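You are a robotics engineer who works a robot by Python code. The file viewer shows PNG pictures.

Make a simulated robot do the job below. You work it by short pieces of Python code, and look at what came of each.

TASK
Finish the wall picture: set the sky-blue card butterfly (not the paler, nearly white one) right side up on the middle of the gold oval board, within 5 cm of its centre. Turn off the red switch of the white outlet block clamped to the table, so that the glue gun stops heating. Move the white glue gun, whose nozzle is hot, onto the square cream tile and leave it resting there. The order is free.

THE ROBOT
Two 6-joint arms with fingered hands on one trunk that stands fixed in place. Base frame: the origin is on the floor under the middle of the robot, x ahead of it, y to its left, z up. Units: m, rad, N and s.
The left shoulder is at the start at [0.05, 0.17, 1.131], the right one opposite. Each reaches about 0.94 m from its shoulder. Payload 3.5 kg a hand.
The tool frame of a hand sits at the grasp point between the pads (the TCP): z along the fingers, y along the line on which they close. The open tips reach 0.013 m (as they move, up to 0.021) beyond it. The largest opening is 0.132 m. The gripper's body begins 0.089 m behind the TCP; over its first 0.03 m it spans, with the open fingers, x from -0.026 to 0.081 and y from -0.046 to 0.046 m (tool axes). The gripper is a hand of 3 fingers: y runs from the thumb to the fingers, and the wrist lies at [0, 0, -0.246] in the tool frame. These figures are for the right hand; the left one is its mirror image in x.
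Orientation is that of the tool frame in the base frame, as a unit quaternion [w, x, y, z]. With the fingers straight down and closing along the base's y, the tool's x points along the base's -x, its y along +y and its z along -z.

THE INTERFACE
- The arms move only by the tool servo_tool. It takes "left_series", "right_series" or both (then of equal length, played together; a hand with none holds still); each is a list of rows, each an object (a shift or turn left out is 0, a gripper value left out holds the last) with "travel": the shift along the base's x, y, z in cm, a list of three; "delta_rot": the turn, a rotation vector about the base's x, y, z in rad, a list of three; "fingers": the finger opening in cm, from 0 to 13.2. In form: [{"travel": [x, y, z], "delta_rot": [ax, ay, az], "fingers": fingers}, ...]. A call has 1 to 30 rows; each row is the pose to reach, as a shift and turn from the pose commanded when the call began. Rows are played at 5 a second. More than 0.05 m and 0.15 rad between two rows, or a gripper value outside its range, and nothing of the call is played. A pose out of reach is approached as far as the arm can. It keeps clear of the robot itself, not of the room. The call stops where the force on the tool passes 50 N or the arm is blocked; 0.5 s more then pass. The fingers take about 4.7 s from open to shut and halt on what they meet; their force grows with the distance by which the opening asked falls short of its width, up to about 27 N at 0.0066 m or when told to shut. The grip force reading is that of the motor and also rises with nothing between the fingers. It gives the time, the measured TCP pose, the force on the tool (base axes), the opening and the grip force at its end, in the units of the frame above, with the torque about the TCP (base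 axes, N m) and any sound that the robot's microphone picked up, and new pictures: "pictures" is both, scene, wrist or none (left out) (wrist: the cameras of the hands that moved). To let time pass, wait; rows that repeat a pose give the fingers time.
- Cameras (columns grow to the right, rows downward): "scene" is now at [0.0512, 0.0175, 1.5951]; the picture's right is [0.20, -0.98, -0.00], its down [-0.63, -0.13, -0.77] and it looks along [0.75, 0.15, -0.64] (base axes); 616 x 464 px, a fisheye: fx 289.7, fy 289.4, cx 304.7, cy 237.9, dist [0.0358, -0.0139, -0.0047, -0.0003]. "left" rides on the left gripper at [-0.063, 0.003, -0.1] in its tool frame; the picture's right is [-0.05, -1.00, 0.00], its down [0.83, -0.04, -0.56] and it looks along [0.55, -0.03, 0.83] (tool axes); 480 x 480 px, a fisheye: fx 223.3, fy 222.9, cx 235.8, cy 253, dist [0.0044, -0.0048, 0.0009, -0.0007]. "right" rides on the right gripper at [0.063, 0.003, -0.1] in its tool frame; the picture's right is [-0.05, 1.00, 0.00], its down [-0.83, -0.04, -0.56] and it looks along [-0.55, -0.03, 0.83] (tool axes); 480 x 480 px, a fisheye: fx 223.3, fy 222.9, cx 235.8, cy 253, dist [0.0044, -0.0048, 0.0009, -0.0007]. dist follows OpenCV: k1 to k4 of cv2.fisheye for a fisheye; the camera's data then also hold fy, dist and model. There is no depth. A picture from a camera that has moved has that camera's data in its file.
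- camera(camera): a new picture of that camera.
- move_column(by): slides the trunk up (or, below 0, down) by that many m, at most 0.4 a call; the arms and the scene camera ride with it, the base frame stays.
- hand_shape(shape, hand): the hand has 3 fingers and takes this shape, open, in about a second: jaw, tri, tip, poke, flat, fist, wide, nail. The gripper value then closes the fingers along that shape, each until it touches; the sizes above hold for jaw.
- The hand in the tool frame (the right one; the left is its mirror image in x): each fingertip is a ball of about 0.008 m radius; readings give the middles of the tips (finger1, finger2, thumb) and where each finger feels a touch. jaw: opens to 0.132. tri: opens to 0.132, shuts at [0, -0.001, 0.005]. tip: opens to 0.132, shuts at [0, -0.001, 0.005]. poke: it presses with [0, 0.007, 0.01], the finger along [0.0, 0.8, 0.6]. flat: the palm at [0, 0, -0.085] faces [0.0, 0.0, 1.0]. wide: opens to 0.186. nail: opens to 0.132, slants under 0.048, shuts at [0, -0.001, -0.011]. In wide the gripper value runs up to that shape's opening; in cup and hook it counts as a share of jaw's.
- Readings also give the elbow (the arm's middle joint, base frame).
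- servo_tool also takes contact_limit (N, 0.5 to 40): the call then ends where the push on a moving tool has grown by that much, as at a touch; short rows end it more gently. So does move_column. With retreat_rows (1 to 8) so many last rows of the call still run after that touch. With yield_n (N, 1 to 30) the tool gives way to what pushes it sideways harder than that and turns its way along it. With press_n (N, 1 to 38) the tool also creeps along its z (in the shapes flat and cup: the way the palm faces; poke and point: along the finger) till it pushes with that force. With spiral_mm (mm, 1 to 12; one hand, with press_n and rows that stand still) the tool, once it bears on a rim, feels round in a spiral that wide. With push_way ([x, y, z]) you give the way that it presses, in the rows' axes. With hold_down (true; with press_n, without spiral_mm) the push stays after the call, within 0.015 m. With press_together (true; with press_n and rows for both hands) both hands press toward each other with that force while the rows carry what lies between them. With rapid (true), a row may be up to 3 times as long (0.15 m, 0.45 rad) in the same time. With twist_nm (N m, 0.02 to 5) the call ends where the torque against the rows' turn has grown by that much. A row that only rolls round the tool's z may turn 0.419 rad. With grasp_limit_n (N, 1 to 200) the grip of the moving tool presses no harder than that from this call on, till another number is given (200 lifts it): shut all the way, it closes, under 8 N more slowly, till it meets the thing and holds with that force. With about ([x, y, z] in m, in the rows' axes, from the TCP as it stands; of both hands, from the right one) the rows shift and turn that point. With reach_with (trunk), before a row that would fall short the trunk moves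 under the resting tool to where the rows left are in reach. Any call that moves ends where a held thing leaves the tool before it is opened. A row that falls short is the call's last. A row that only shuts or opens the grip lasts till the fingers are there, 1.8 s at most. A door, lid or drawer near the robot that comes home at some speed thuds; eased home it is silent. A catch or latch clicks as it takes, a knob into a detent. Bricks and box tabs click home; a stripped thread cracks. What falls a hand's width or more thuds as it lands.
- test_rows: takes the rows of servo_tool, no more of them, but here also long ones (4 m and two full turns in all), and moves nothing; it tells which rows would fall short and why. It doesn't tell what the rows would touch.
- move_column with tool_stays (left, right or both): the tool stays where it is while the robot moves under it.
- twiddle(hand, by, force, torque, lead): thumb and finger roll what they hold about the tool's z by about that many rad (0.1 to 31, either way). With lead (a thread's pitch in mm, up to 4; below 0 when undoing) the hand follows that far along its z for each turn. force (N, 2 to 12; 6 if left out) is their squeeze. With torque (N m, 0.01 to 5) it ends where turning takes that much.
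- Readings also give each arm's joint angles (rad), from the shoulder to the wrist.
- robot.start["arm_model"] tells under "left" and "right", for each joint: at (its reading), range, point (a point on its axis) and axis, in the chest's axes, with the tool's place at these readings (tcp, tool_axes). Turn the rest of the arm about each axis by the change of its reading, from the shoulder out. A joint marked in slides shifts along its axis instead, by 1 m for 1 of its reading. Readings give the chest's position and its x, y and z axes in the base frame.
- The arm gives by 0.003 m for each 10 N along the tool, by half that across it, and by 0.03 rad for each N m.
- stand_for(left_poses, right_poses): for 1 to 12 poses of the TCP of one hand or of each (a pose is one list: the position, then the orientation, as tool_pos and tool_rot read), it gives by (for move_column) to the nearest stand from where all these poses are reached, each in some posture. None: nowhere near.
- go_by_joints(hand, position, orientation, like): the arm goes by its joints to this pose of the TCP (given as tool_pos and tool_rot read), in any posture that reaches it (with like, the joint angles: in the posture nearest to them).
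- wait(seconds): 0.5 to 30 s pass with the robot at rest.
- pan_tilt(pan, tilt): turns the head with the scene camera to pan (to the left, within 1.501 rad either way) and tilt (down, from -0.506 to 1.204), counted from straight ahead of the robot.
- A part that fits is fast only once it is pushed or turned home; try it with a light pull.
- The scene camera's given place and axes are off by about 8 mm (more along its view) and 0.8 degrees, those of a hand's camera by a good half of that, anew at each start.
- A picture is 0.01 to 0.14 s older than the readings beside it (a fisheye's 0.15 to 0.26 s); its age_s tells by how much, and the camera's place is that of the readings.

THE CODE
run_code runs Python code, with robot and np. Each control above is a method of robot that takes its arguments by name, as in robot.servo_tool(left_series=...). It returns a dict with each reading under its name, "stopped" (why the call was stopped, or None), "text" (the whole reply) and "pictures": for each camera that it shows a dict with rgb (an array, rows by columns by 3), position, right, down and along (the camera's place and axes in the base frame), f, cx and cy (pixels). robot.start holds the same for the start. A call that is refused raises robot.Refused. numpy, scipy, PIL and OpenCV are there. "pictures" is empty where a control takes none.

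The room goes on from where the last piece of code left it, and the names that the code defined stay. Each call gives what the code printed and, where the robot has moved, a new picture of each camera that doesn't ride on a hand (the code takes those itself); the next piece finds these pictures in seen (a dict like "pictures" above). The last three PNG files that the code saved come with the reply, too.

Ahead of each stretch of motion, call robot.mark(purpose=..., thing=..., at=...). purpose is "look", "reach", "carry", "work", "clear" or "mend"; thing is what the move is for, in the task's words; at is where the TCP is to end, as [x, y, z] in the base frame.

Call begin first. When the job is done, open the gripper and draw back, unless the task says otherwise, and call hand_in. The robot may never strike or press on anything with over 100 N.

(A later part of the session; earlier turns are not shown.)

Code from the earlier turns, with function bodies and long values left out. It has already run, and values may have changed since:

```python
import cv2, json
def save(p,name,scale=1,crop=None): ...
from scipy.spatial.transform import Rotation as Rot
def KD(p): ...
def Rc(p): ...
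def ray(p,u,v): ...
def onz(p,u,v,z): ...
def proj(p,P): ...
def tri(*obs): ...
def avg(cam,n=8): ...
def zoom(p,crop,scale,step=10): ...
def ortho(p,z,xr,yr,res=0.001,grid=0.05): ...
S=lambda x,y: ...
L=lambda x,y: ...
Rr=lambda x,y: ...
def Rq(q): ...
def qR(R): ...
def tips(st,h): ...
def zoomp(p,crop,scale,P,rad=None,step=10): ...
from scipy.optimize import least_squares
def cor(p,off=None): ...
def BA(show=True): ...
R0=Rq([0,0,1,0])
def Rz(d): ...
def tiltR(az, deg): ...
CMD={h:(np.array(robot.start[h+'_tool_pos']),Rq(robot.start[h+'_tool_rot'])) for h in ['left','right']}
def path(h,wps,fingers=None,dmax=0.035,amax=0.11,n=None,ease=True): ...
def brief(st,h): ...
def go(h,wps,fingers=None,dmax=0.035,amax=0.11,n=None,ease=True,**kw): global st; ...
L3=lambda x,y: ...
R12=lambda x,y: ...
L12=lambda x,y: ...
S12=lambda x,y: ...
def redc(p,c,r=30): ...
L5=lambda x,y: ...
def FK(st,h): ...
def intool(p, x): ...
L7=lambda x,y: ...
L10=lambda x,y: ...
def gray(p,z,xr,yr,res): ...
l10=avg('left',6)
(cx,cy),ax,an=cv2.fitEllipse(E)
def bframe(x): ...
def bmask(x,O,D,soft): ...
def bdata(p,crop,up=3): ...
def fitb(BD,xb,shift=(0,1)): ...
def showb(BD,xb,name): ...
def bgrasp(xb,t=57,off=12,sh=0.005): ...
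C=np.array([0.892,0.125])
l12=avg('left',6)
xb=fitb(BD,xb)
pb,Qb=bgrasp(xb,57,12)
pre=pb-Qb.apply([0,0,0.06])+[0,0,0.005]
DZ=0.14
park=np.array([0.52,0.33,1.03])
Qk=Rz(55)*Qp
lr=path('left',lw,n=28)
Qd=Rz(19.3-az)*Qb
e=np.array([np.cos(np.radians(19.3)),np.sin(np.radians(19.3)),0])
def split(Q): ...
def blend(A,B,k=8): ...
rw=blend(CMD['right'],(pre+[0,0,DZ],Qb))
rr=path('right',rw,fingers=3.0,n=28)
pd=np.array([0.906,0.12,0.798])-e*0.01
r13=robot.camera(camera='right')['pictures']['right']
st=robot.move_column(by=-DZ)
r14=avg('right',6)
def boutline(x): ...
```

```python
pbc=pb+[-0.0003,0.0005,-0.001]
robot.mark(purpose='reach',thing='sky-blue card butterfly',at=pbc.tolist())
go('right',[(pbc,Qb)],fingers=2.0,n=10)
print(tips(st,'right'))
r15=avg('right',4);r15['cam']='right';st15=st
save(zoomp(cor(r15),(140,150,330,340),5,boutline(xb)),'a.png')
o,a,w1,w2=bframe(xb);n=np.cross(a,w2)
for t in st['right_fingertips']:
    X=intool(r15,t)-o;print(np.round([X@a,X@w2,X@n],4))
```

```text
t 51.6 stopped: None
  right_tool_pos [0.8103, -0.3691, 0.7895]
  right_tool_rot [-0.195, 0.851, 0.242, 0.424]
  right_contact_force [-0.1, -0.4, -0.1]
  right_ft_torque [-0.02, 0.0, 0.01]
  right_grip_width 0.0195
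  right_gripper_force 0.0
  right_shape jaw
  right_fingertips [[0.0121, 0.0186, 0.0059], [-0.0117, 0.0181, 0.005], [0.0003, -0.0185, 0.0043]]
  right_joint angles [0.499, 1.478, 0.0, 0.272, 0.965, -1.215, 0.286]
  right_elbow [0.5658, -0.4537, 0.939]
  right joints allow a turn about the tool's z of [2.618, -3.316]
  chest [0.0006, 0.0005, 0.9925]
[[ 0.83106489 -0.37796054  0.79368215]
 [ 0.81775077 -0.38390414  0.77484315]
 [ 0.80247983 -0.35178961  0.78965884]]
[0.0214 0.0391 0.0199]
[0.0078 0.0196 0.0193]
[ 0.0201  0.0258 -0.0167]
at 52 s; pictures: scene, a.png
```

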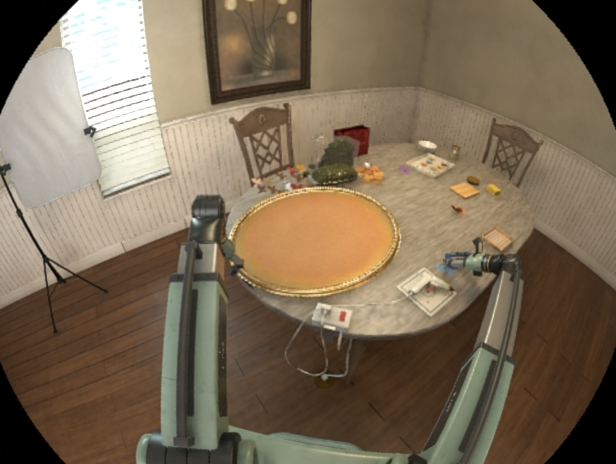

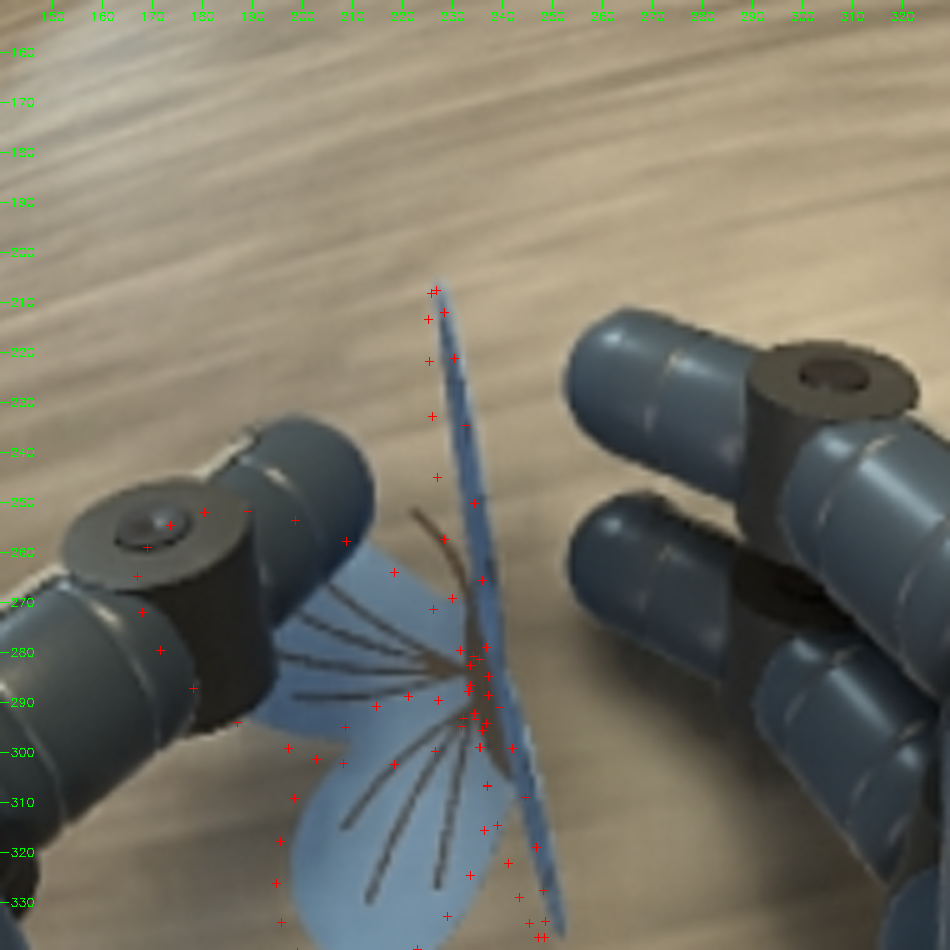

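```python
st=robot.servo_tool(right_series=[{'fingers':0}],grasp_limit_n=5);brief(st,'right')
r16=avg('right',4);r16['cam']='right';st16=st
save(zoomp(cor(r16),(140,150,330,360),5,boutline(xb)),'a.png')
```

```text
t 53.0 stopped: None
  left_mean force [-0.09, -0.14, 0.09]
  right_tool_pos [0.8102, -0.3691, 0.7893]
  right_tool_rot [-0.195, 0.851, 0.242, 0.424]
  right_contact_force [-0.3, 0.3, 0.3]
  right_mean force [0.11, 0.1, -0.16]
  right_ft_torque [0.0, 0.01, -0.01]
  right_grip_width 0.0
  right_gripper_force 5.1
  right_shape jaw
  right_fingertips [[0.0125, 0.0061, 0.005], [-0.0124, 0.0056, 0.0043], [0.0004, -0.0079, 0.004]]
  right_touch [[0.0117, 0.0004, 0.0039], [-0.0125, -0.0002, 0.0034], [-0.0003, -0.0012, 0.0038]]
  right_joint angles [0.499, 1.478, 0.0, 0.272, 0.965, -1.215, 0.286]
  right_elbow [0.5684, -0.4552, 0.936]
  right joints allow a turn about the tool's z of [2.618, -3.316]
  chest [0.0006, 0.0005, 0.9925]
at 53 s; pictures: scene, a.png
```

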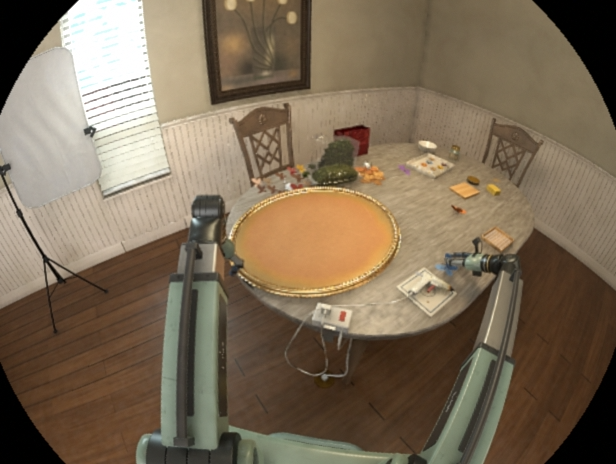

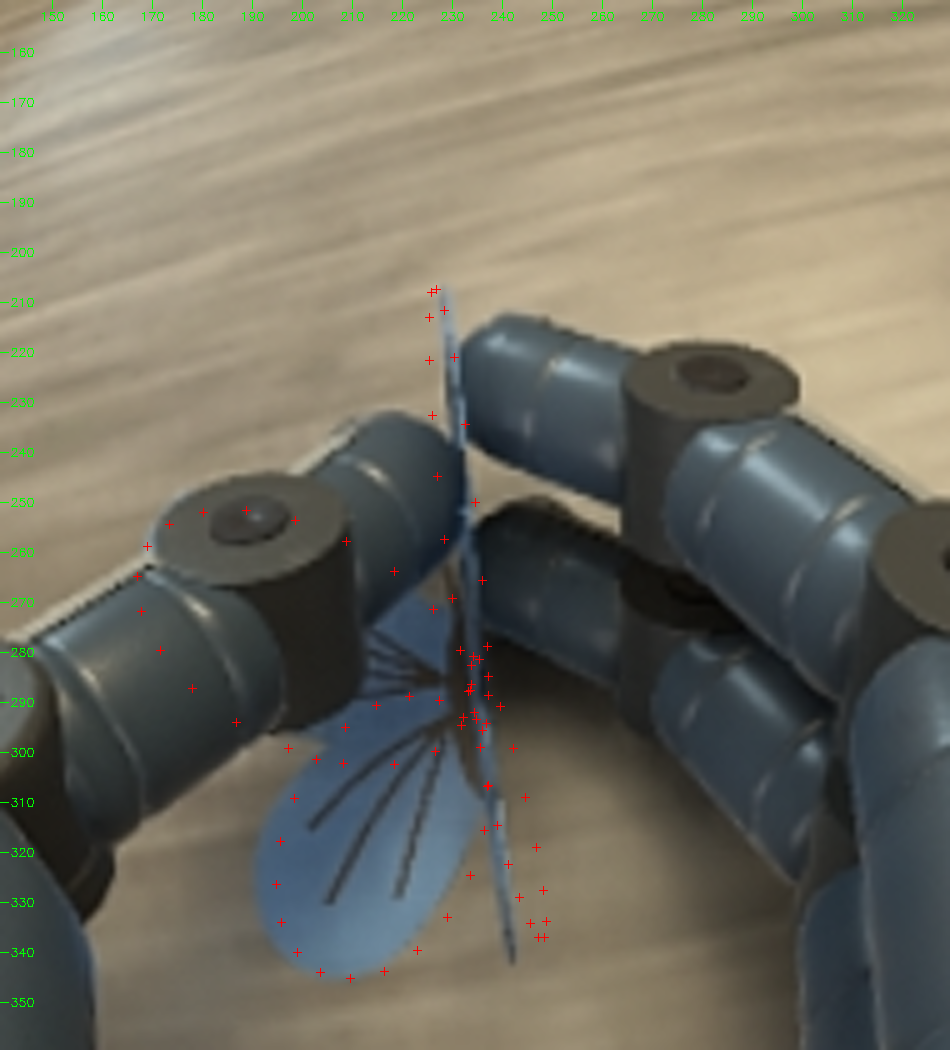

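```python
pd=np.array([0.906,0.12,0.798])-e*0.01
lift=(pbc+[-0.003,0.002,0.05],Qb)
mid=blend(lift,(pd+[0,0,0.04],Qd),6)
mid=[(p_+[0,0,0.04*np.sin(np.pi*(i+1)/6)**.7 if i<5 else 0],Q_) for i,(p_,Q_) in enumerate(mid)]
print([m[0].round(3).tolist() for m in mid])
t=robot.test_rows(right_series=path('right',[lift]+mid,dmax=0.028))['text'];print(t)
assert t.startswith('every')
robot.mark(purpose='carry',thing='sky-blue card butterfly',at=mid[-1][0].tolist())
go('right',[lift]+mid,dmax=0.028)
```

```text
[[0.822, -0.285, 0.86], [0.838, -0.205, 0.871], [0.853, -0.124, 0.874], [0.868, -0.044, 0.871], [0.882, 0.036, 0.861], [0.897, 0.117, 0.838]]
every row is in reach
right fingertips at the last pose, as now bent (base frame): [[0.909, 0.112, 0.846], [0.895, 0.111, 0.826], [0.898, 0.125, 0.838]]
t 58.7 stopped: None
  right_tool_pos [0.8975, 0.116, 0.8402]
  right_tool_rot [-0.115, 0.881, 0.081, 0.452]
  right_contact_force [0.1, -0.6, 0.5]
  right_ft_torque [0.01, 0.0, -0.03]
  right_grip_width 0.0
  right_gripper_force 4.9
  right_shape jaw
  right_fingertips [[0.0125, 0.0061, 0.005], [-0.0124, 0.0056, 0.0043], [0.0004, -0.0079, 0.004]]
  right_touch [[0.0118, -0.0011, 0.0051], [-0.0122, -0.0007, 0.005], [-0.0002, -0.001, 0.0055]]
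  right_joint angles [-0.323, 1.552, 0.0, 0.271, 0.028, -0.579, 1.695]
  right_elbow [0.6095, 0.0168, 0.9805]
  right joints allow a turn about the tool's z of [1.222, -4.712]
  chest [0.001, 0.0011, 0.9931]
at 59 s; pictures: scene
```

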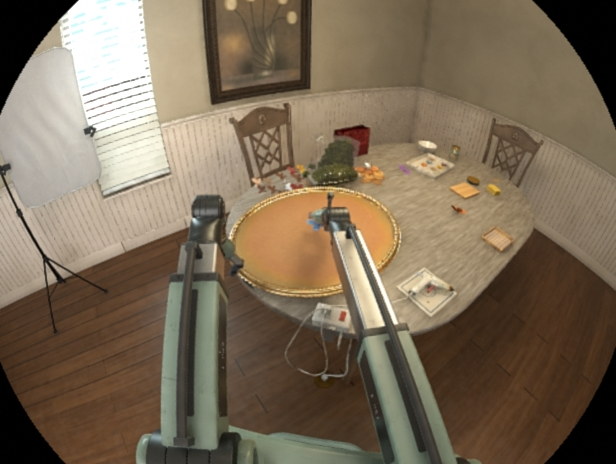

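```python
r17=avg('right',6);r17['cam']='right';st17=st;s17=avg('scene',6);s17['cam']='scene';l17=avg('left',3);l17['cam']='left'
save(np.hstack([zoom(r16,(160,190,300,360),5),zoom(r17,(160,190,300,360),5)]),'a.png')
t=np.linspace(0,2*np.pi,60)
ep=np.array(cv2.ellipse2Poly((int(cx),int(cy)),(int(ax[0]/2),int(ax[1]/2)),int(an),0,360,6));EP=np.c_[1.3-ep[:,1]*.0008,0.5-ep[:,0]*.0008,np.full(len(ep),.78)]
save(zoomp(cor(r17),(0,0,480,480),2,list(EP)+[np.r_[C,.769]],None,40),'r.png')
save(zoomp(cor(s17),(220,170,420,340),5,list(EP)+[np.r_[C,.769]],None,20),'s.png')
```

```text
at 59 s; pictures: a.png, r.png, s.png
```

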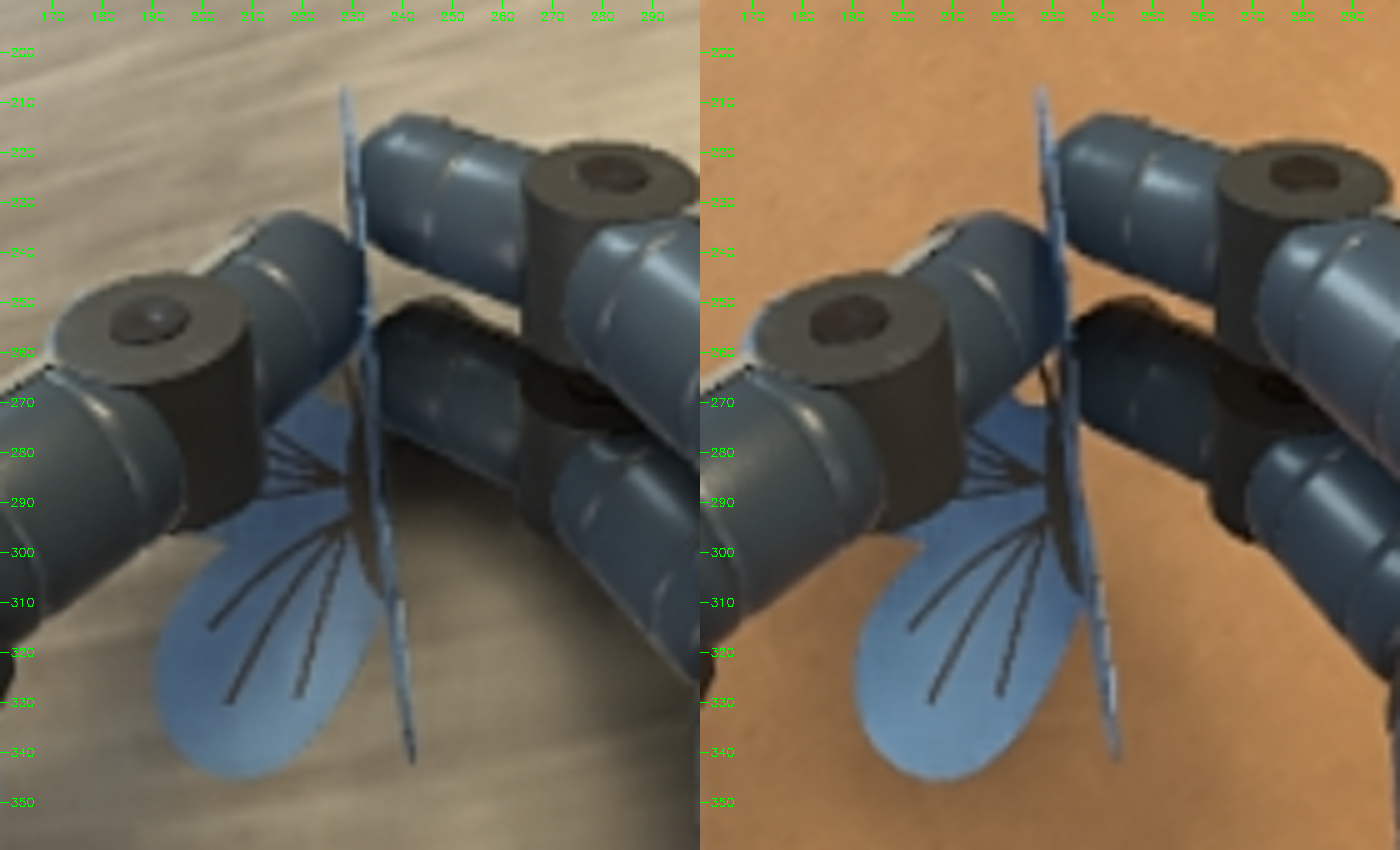

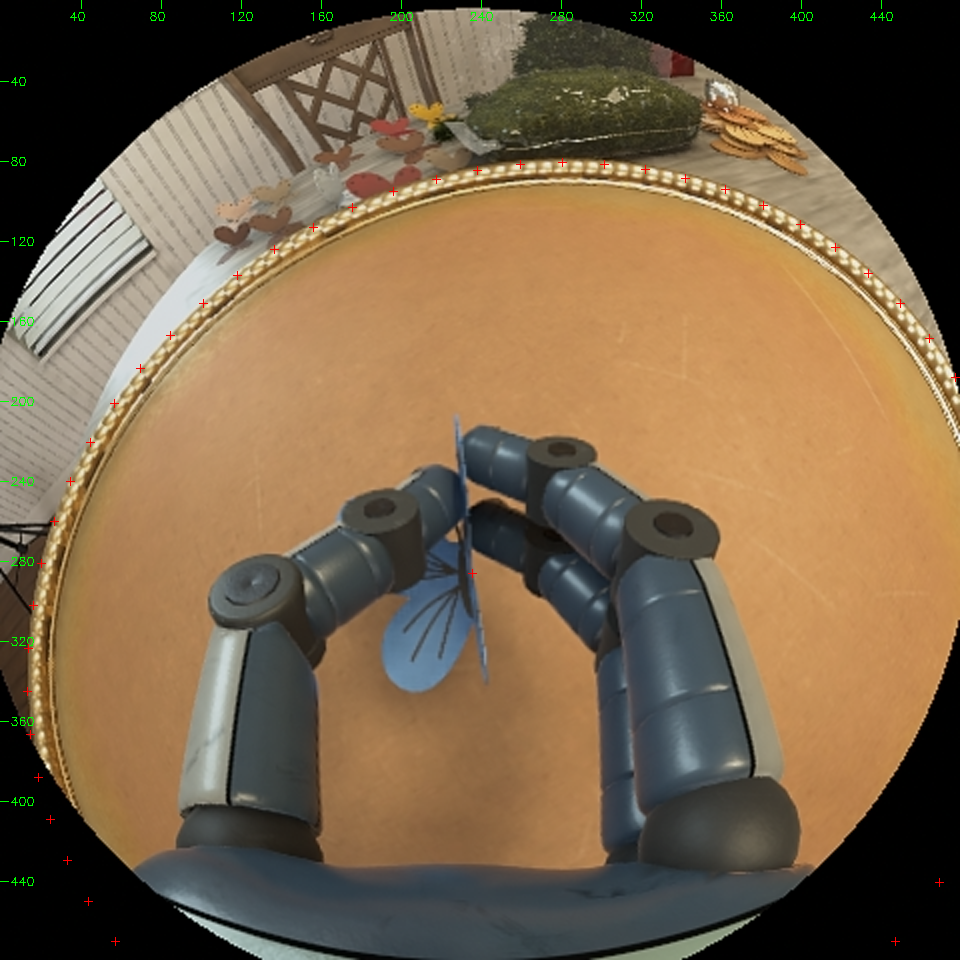

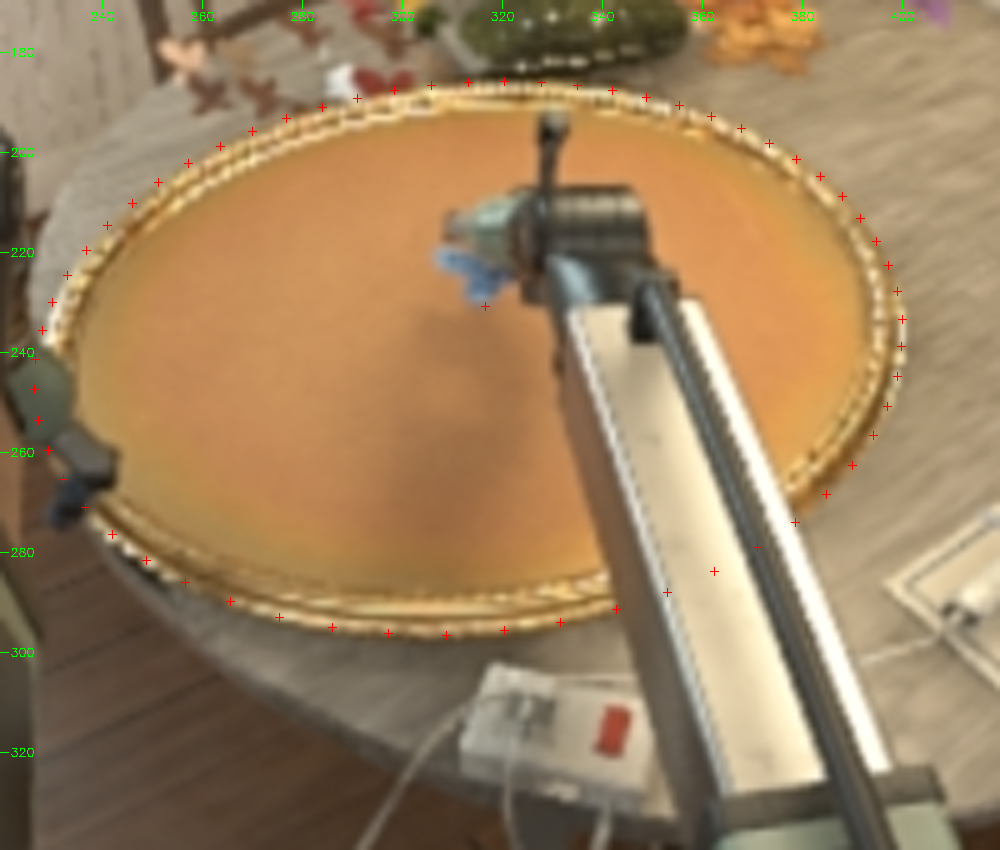

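```python
dn=pd+[0.002,0.001,-0.004]
robot.mark(purpose='carry',thing='sky-blue card butterfly',at=dn.tolist())
print(robot.test_rows(right_series=path('right',[(dn,Qd)]))['text'])
p0=CMD['right'][0];fr=[.1,.21,.32,.43,.54,.64,.72,.78,.83,.87,.905,.94,.97,1]
st=robot.servo_tool(right_series=[{'travel':((dn-p0)*100*f).tolist()} for f in fr],contact_limit=1.5);brief(st,'right')
r18=avg('right',4);r18['cam']='right'
save(np.hstack([zoom(r17,(160,190,300,360),5),zoom(r18,(160,190,300,360),5)]),'a.png')
```

```text
every row is in reach
right fingertips at the last pose, as now bent (base frame): [[0.911, 0.113, 0.802], [0.897, 0.112, 0.782], [0.9, 0.126, 0.794]]
t 62.2 stopped: stopped in row 14 (right hand): the force on the tool changed by as much as was asked; the commanded pose now lies on the row's line, as far along as the tool got
  right_tool_pos [0.8987, 0.118, 0.7969]
  right_tool_rot [-0.115, 0.881, 0.081, 0.452]
  right_contact_force [-1.0, 0.0, 1.0]
  right_ft_torque [0.01, 0.0, 0.02]
  right_grip_width 0.0
  right_gripper_force 4.7
  right_shape jaw
  right_fingertips [[0.0123, 0.0052, 0.0056], [-0.0121, 0.0048, 0.0051], [0.0004, -0.0089, 0.0044]]
  right_touch [[0.0121, -0.0001, 0.0042], [-0.0108, -0.0009, 0.0048], [0.0, -0.0016, 0.0051]]
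  right_joint angles [-0.323, 1.491, 0.0, 0.276, 0.03, -0.52, 1.693]
  right_elbow [0.6109, 0.0179, 0.9468]
  right joints allow a turn about the tool's z of [1.222, -4.712]
  stopped in row 14 (right hand) the force on the tool changed by as much as was asked; the commanded pose now lies on the row's line, as far along as the tool got
  chest [0.0009, 0.0011, 0.9931]
at 62 s; pictures: scene, a.png
```

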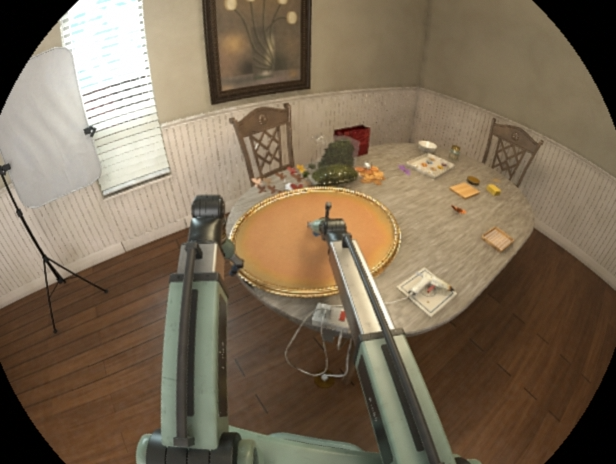

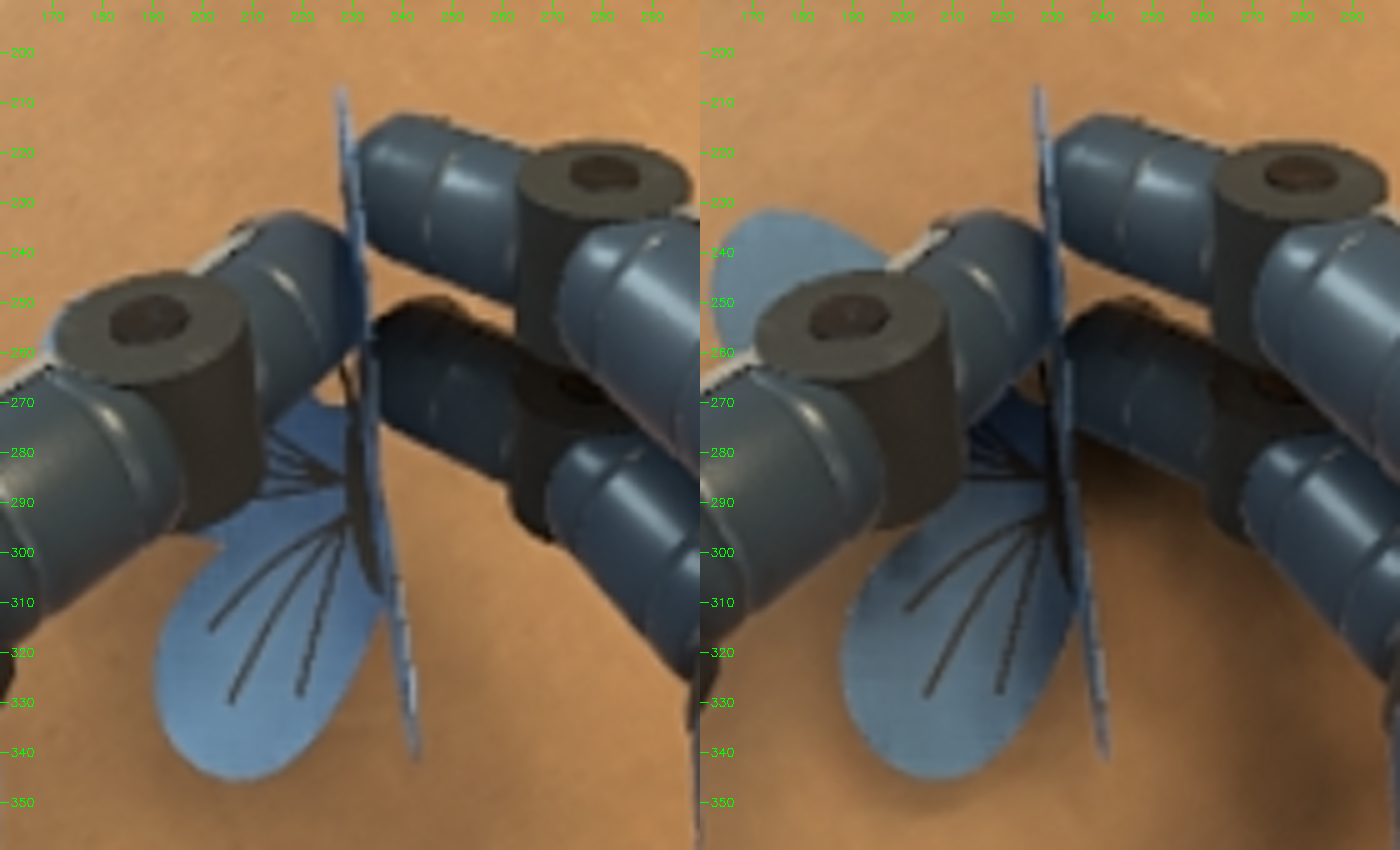

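```python
CMD['right']=(np.array([0.8984,0.1176,0.7955]),Qd)
b1=CMD['right'][0]-Qd.apply([0,0,0.04])+[0,0,0.035];b2=CMD['right'][0]-e*0.07+[0,0,0.11]
robot.mark(purpose='clear',thing='sky-blue card butterfly',at=b2.tolist())
rows=[{'fingers':3.2}]+path('right',[(b1,Qd),(b2,Qd)],n=10)
st=robot.servo_tool(right_series=rows);CMD['right']=(b2,Qd);brief(st,'right')
```

```text
t 65.8 stopped: None
  right_tool_pos [0.8319, 0.0942, 0.9076]
  right_tool_rot [-0.115, 0.881, 0.081, 0.452]
  right_contact_force [0.0, 0.1, -0.3]
  right_ft_torque [-0.01, 0.03, 0.01]
  right_grip_width 0.0299
  right_gripper_force 0.1
  right_shape jaw
  right_fingertips [[0.0124, 0.024, 0.0063], [-0.0121, 0.0243, 0.0045], [0.0005, -0.0244, 0.0049]]
  right_joint angles [-0.321, 1.658, 0.0, 0.204, 0.026, -0.686, 1.698]
  right_elbow [0.5446, -0.0066, 1.0389]
  right joints allow a turn about the tool's z of [1.222, -4.712]
  chest [0.0009, 0.0011, 0.9931]
at 66 s; pictures: scene
```

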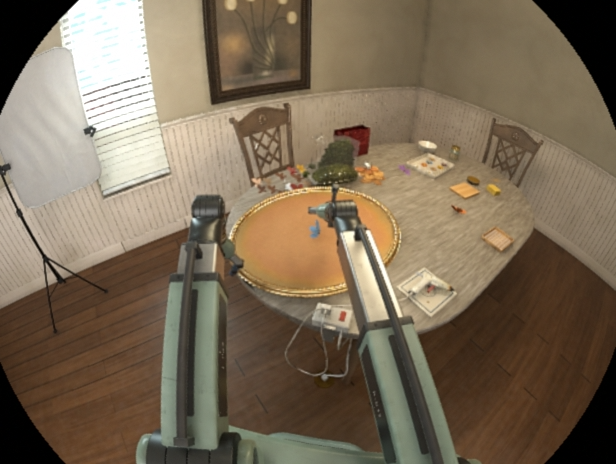

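```python
r19=avg('right',6);r19['cam']='right';s19=avg('scene',6);s19['cam']='scene'
save(zoomp(cor(r19),(0,0,480,480),2,list(EP)+[np.r_[C,.769]],None,40),'r.png')
u,v=proj(cor(r19),np.r_[C,.769]).astype(int)
save(zoomp(cor(r19),(u-70,v-70,u+70,v+70),6,[np.r_[C,.769]]),'a.png')
```

```text
at 66 s; pictures: r.png, a.png
```

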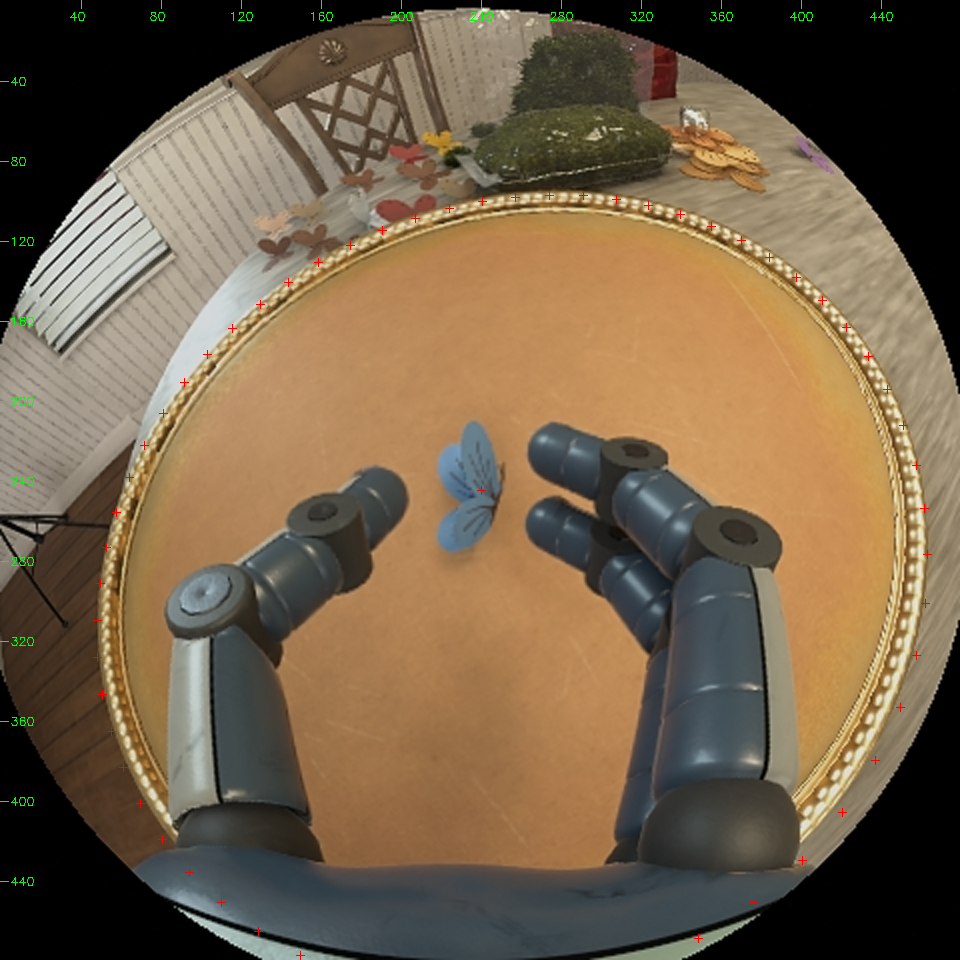

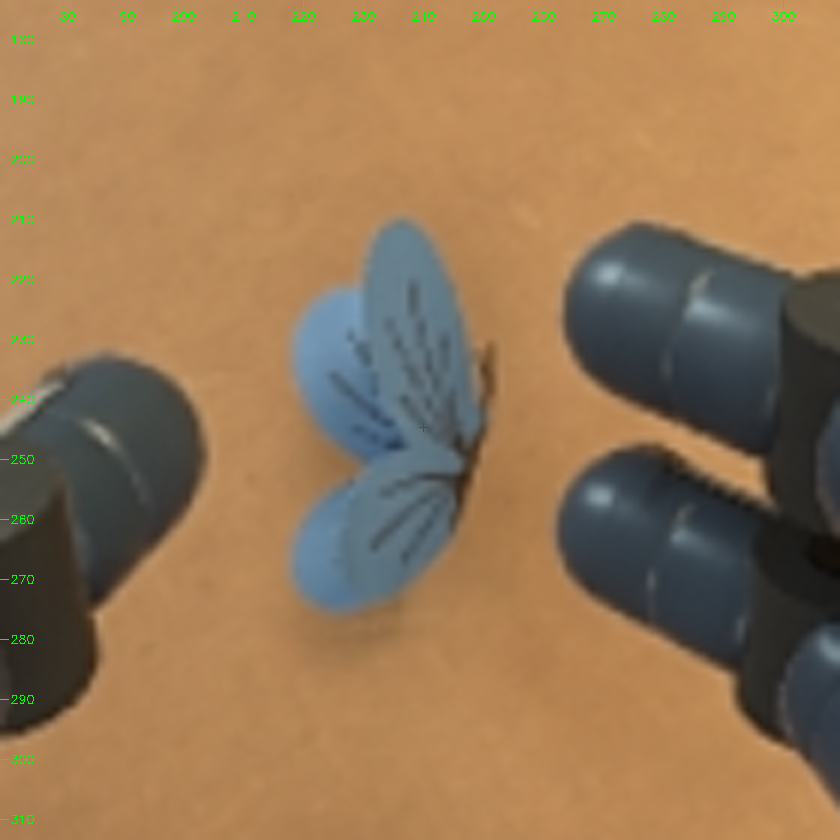

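```python
r20=avg('right',8);r20['cam']='right';s20=avg('scene',12);s20['cam']='scene';l20=avg('left',6);l20['cam']='left'
print(np.abs(r20['rgb'][200:290,205:260].astype(int)-r19['rgb'][200:290,205:260]).mean())
save(np.hstack([zoom(s20,(298,210,334,246),18),zoom(r20,(195,200,276,281),8)]),'a.png')
save(l20,'l.png',2)
save(np.hstack([zoom(r13,(205,240,285,320),8),zoom(l12,(222,0,302,80),8)]),'b.png')
```

```text
1.0745454545454545
at 66 s; pictures: a.png, l.png, b.png
```

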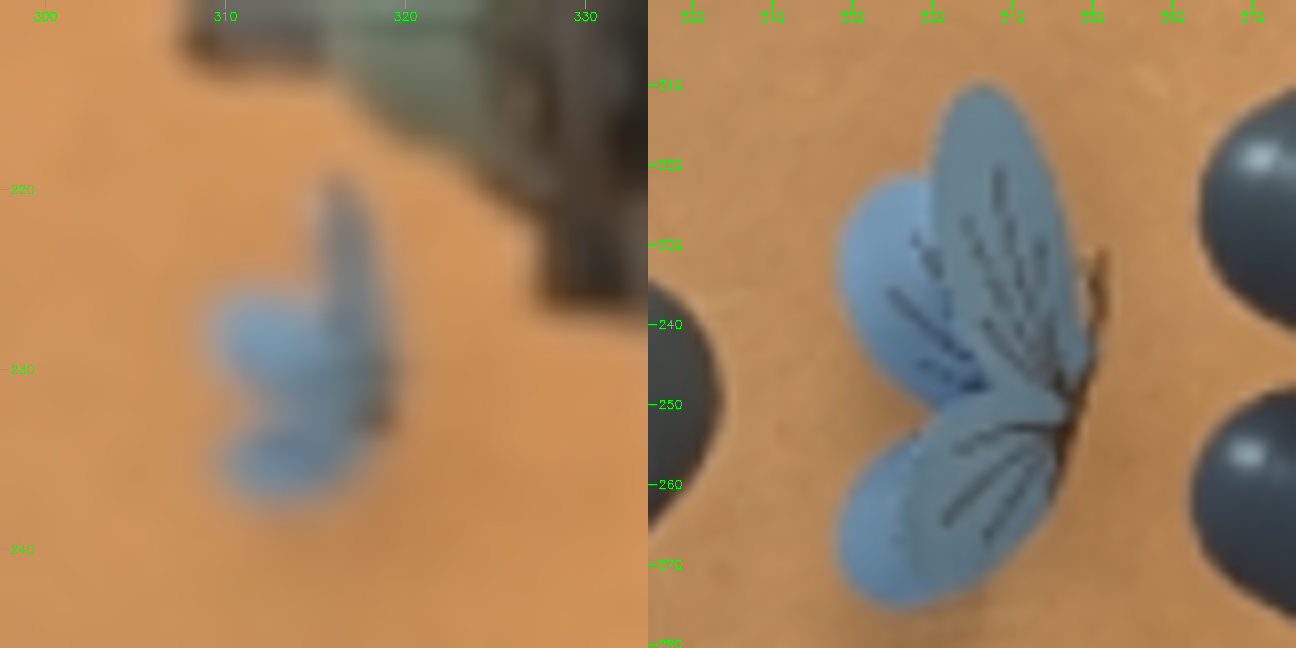

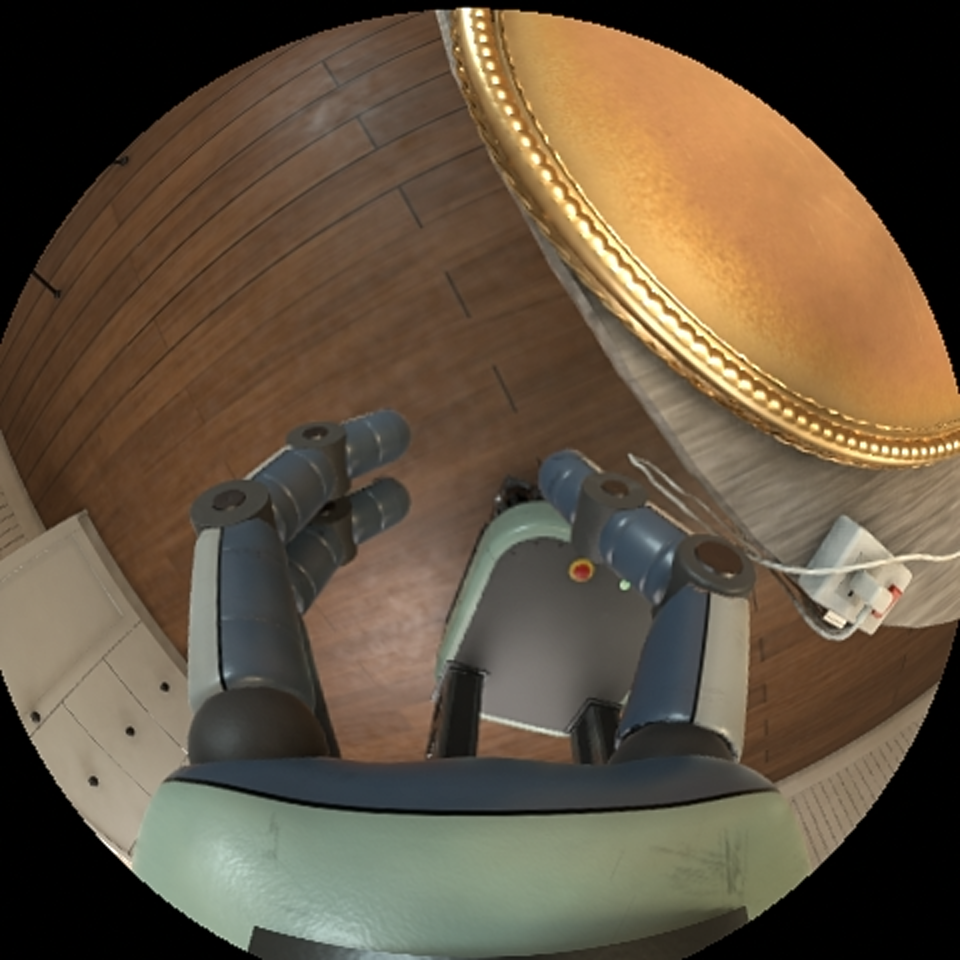

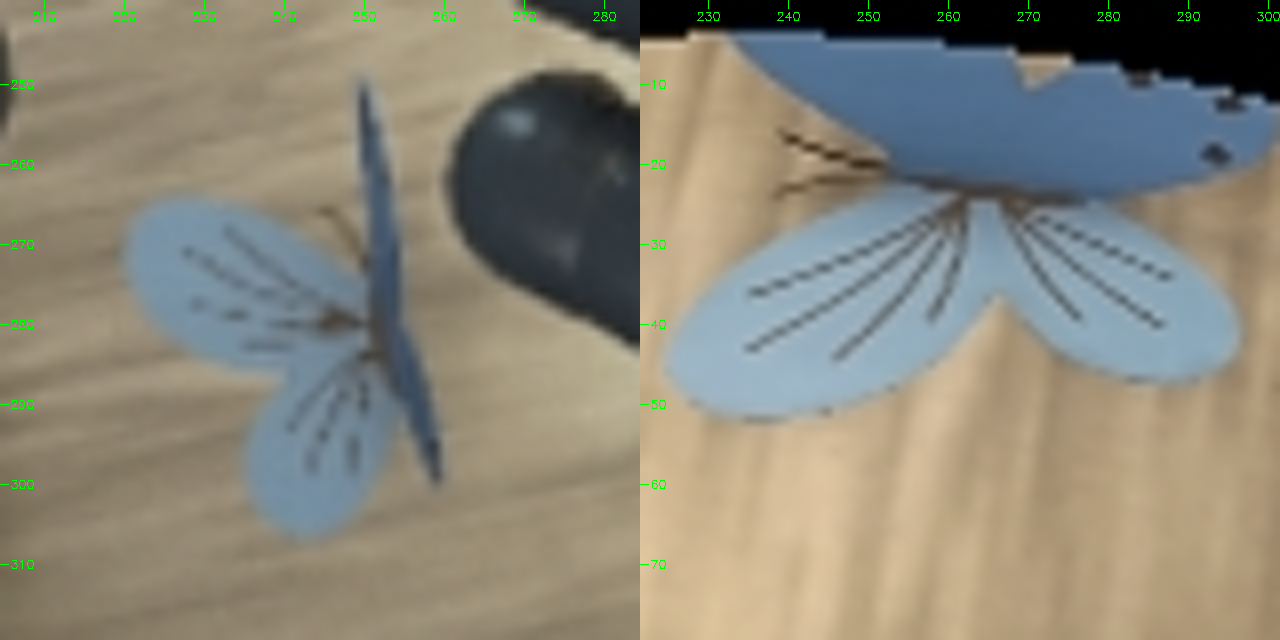

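```python
def bdata2(p,crop,up):
    O,D,m,valid,im=bdata(p,crop,up);br=im[...,2]-im[...,0];lo=np.percentile(br,20)
    return O,D,np.clip((br-lo)/(25-lo),0,1),valid,im
BD2=[bdata2(r20,(210,203,258,282),2),bdata2(s20,(304,216,325,241),3)]
def fit2(BD2,x0):
    def full(y): return np.r_[y[:6],xb[6:16],0,0,0,y[6:9]]
    def f(y):
        x=full(y);r=[]
        for i,(O,D,m,valid,im) in enumerate(BD2):
            r.append((cv2.GaussianBlur(bmask(x,O+x[16+3*i:19+3*i],D,.0003),None,[1.2,3][i])-m).ravel())
        r.append(y[6:9]/.003);r.append([(y[2]-.7695)/.001]);return np.concatenate(r)
    res=least_squares(f,np.r_[x0,0,0,0],x_scale=[.001]*3+[.03]*3+[.001]*3,max_nfev=60);return full(res.x),res.cost
best=None
for a1,a2 in [(0,120),(20,120),(0,135),(30,110)]:
    x2,c=fit2(BD2,[0.885,0.115,0.7695,np.radians(10),np.radians(a1),np.radians(a2)]);print(x2[:3].round(4),np.degrees(x2[3:6]).round(1),x2[19:].round(4),c)
    if best is None or c<best[1]: best=(x2,c)
x2=best[0];showb(BD2,x2,'a.png')
st=robot.wait(seconds=4)
r21=avg('right',8);r21['cam']='right'
save(np.hstack([zoom(r20,(195,200,276,281),8),zoom(r21,(195,200,276,281),8)]),'b.png')
```

```text
[0.8804 0.113  0.7735] [ -3.7   3.7 116.8] [ 0.0035 -0.0017  0.0024] 88.82770564106475
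[0.8804 0.113  0.7735] [ -3.7   3.7 116.8] [ 0.0035 -0.0017  0.0024] 88.82770563168017
[0.8804 0.113  0.7735] [ -3.7   3.7 116.8] [ 0.0035 -0.0017  0.0024] 88.82770563654428
[0.8804 0.113  0.7735] [ -3.7   3.7 116.8] [ 0.0035 -0.0017  0.0024] 88.82770562507211
at 70 s; pictures: scene, a.png, b.png
```

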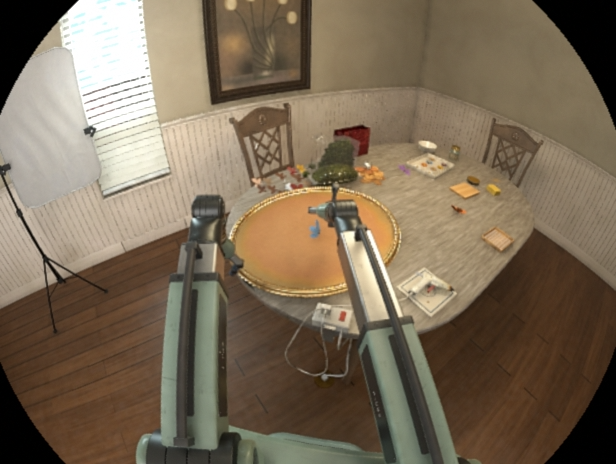

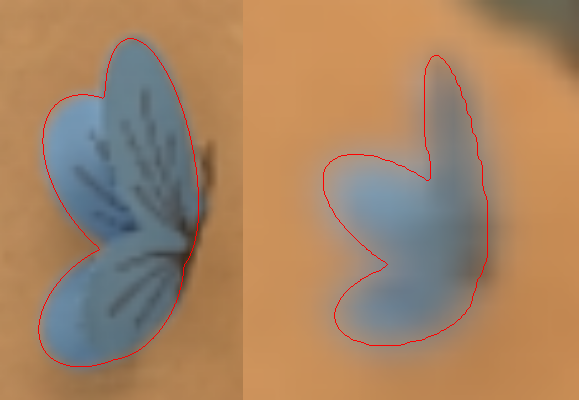

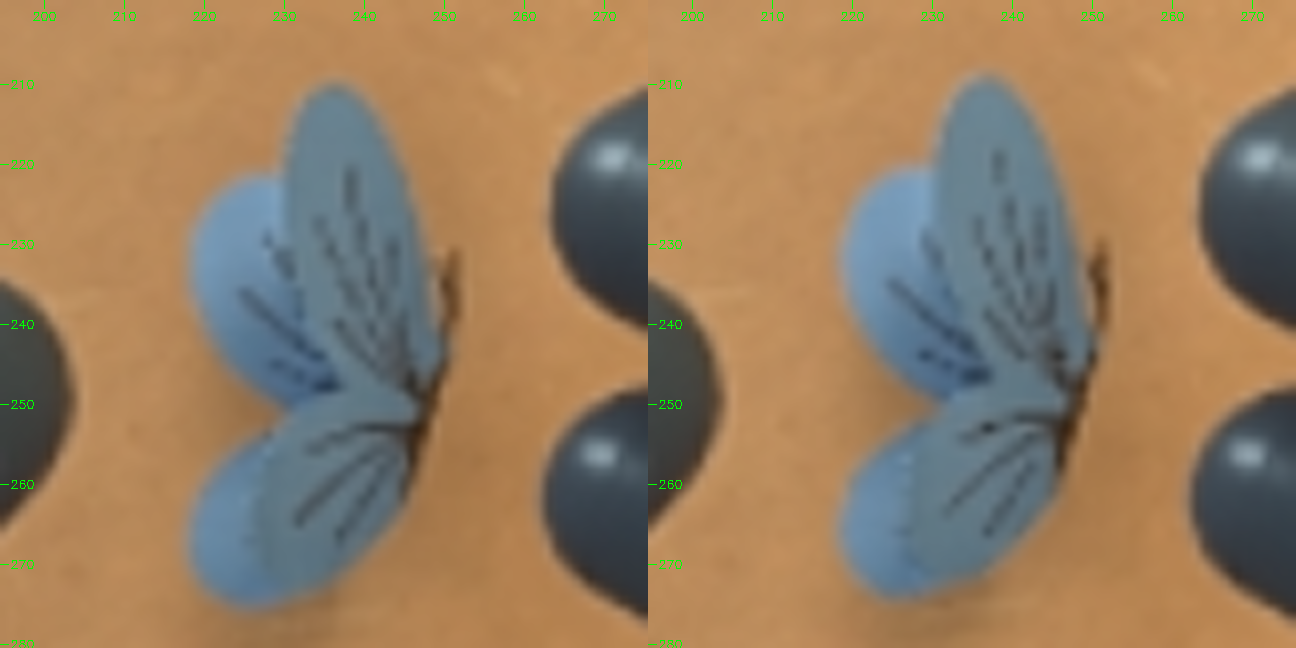

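```python
top=np.hstack([zoom(r14,(215,205,255,265),10),zoom(r15,(210,240,250,300),10),zoom(r13,(232,245,272,305),10),zoom(r21,(230,215,270,275),10)])
save(top,'a.png')
save(np.hstack([zoom(l12,(228,5,288,40),12),zoom(l10,(270,0,330,35),12)]),'b.png')
def br(p,g=0.6):
    q=dict(p);q['rgb']=(255*(p['rgb']/255.)**g).astype(np.uint8);return q
save(np.hstack([zoom(br(r16),(210,250,255,320),11),zoom(br(r17),(210,250,255,320),11),zoom(br(r18,.5),(210,250,255,320),11)]),'c.png')
```

```text
at 70 s; pictures: a.png, b.png, c.png
```

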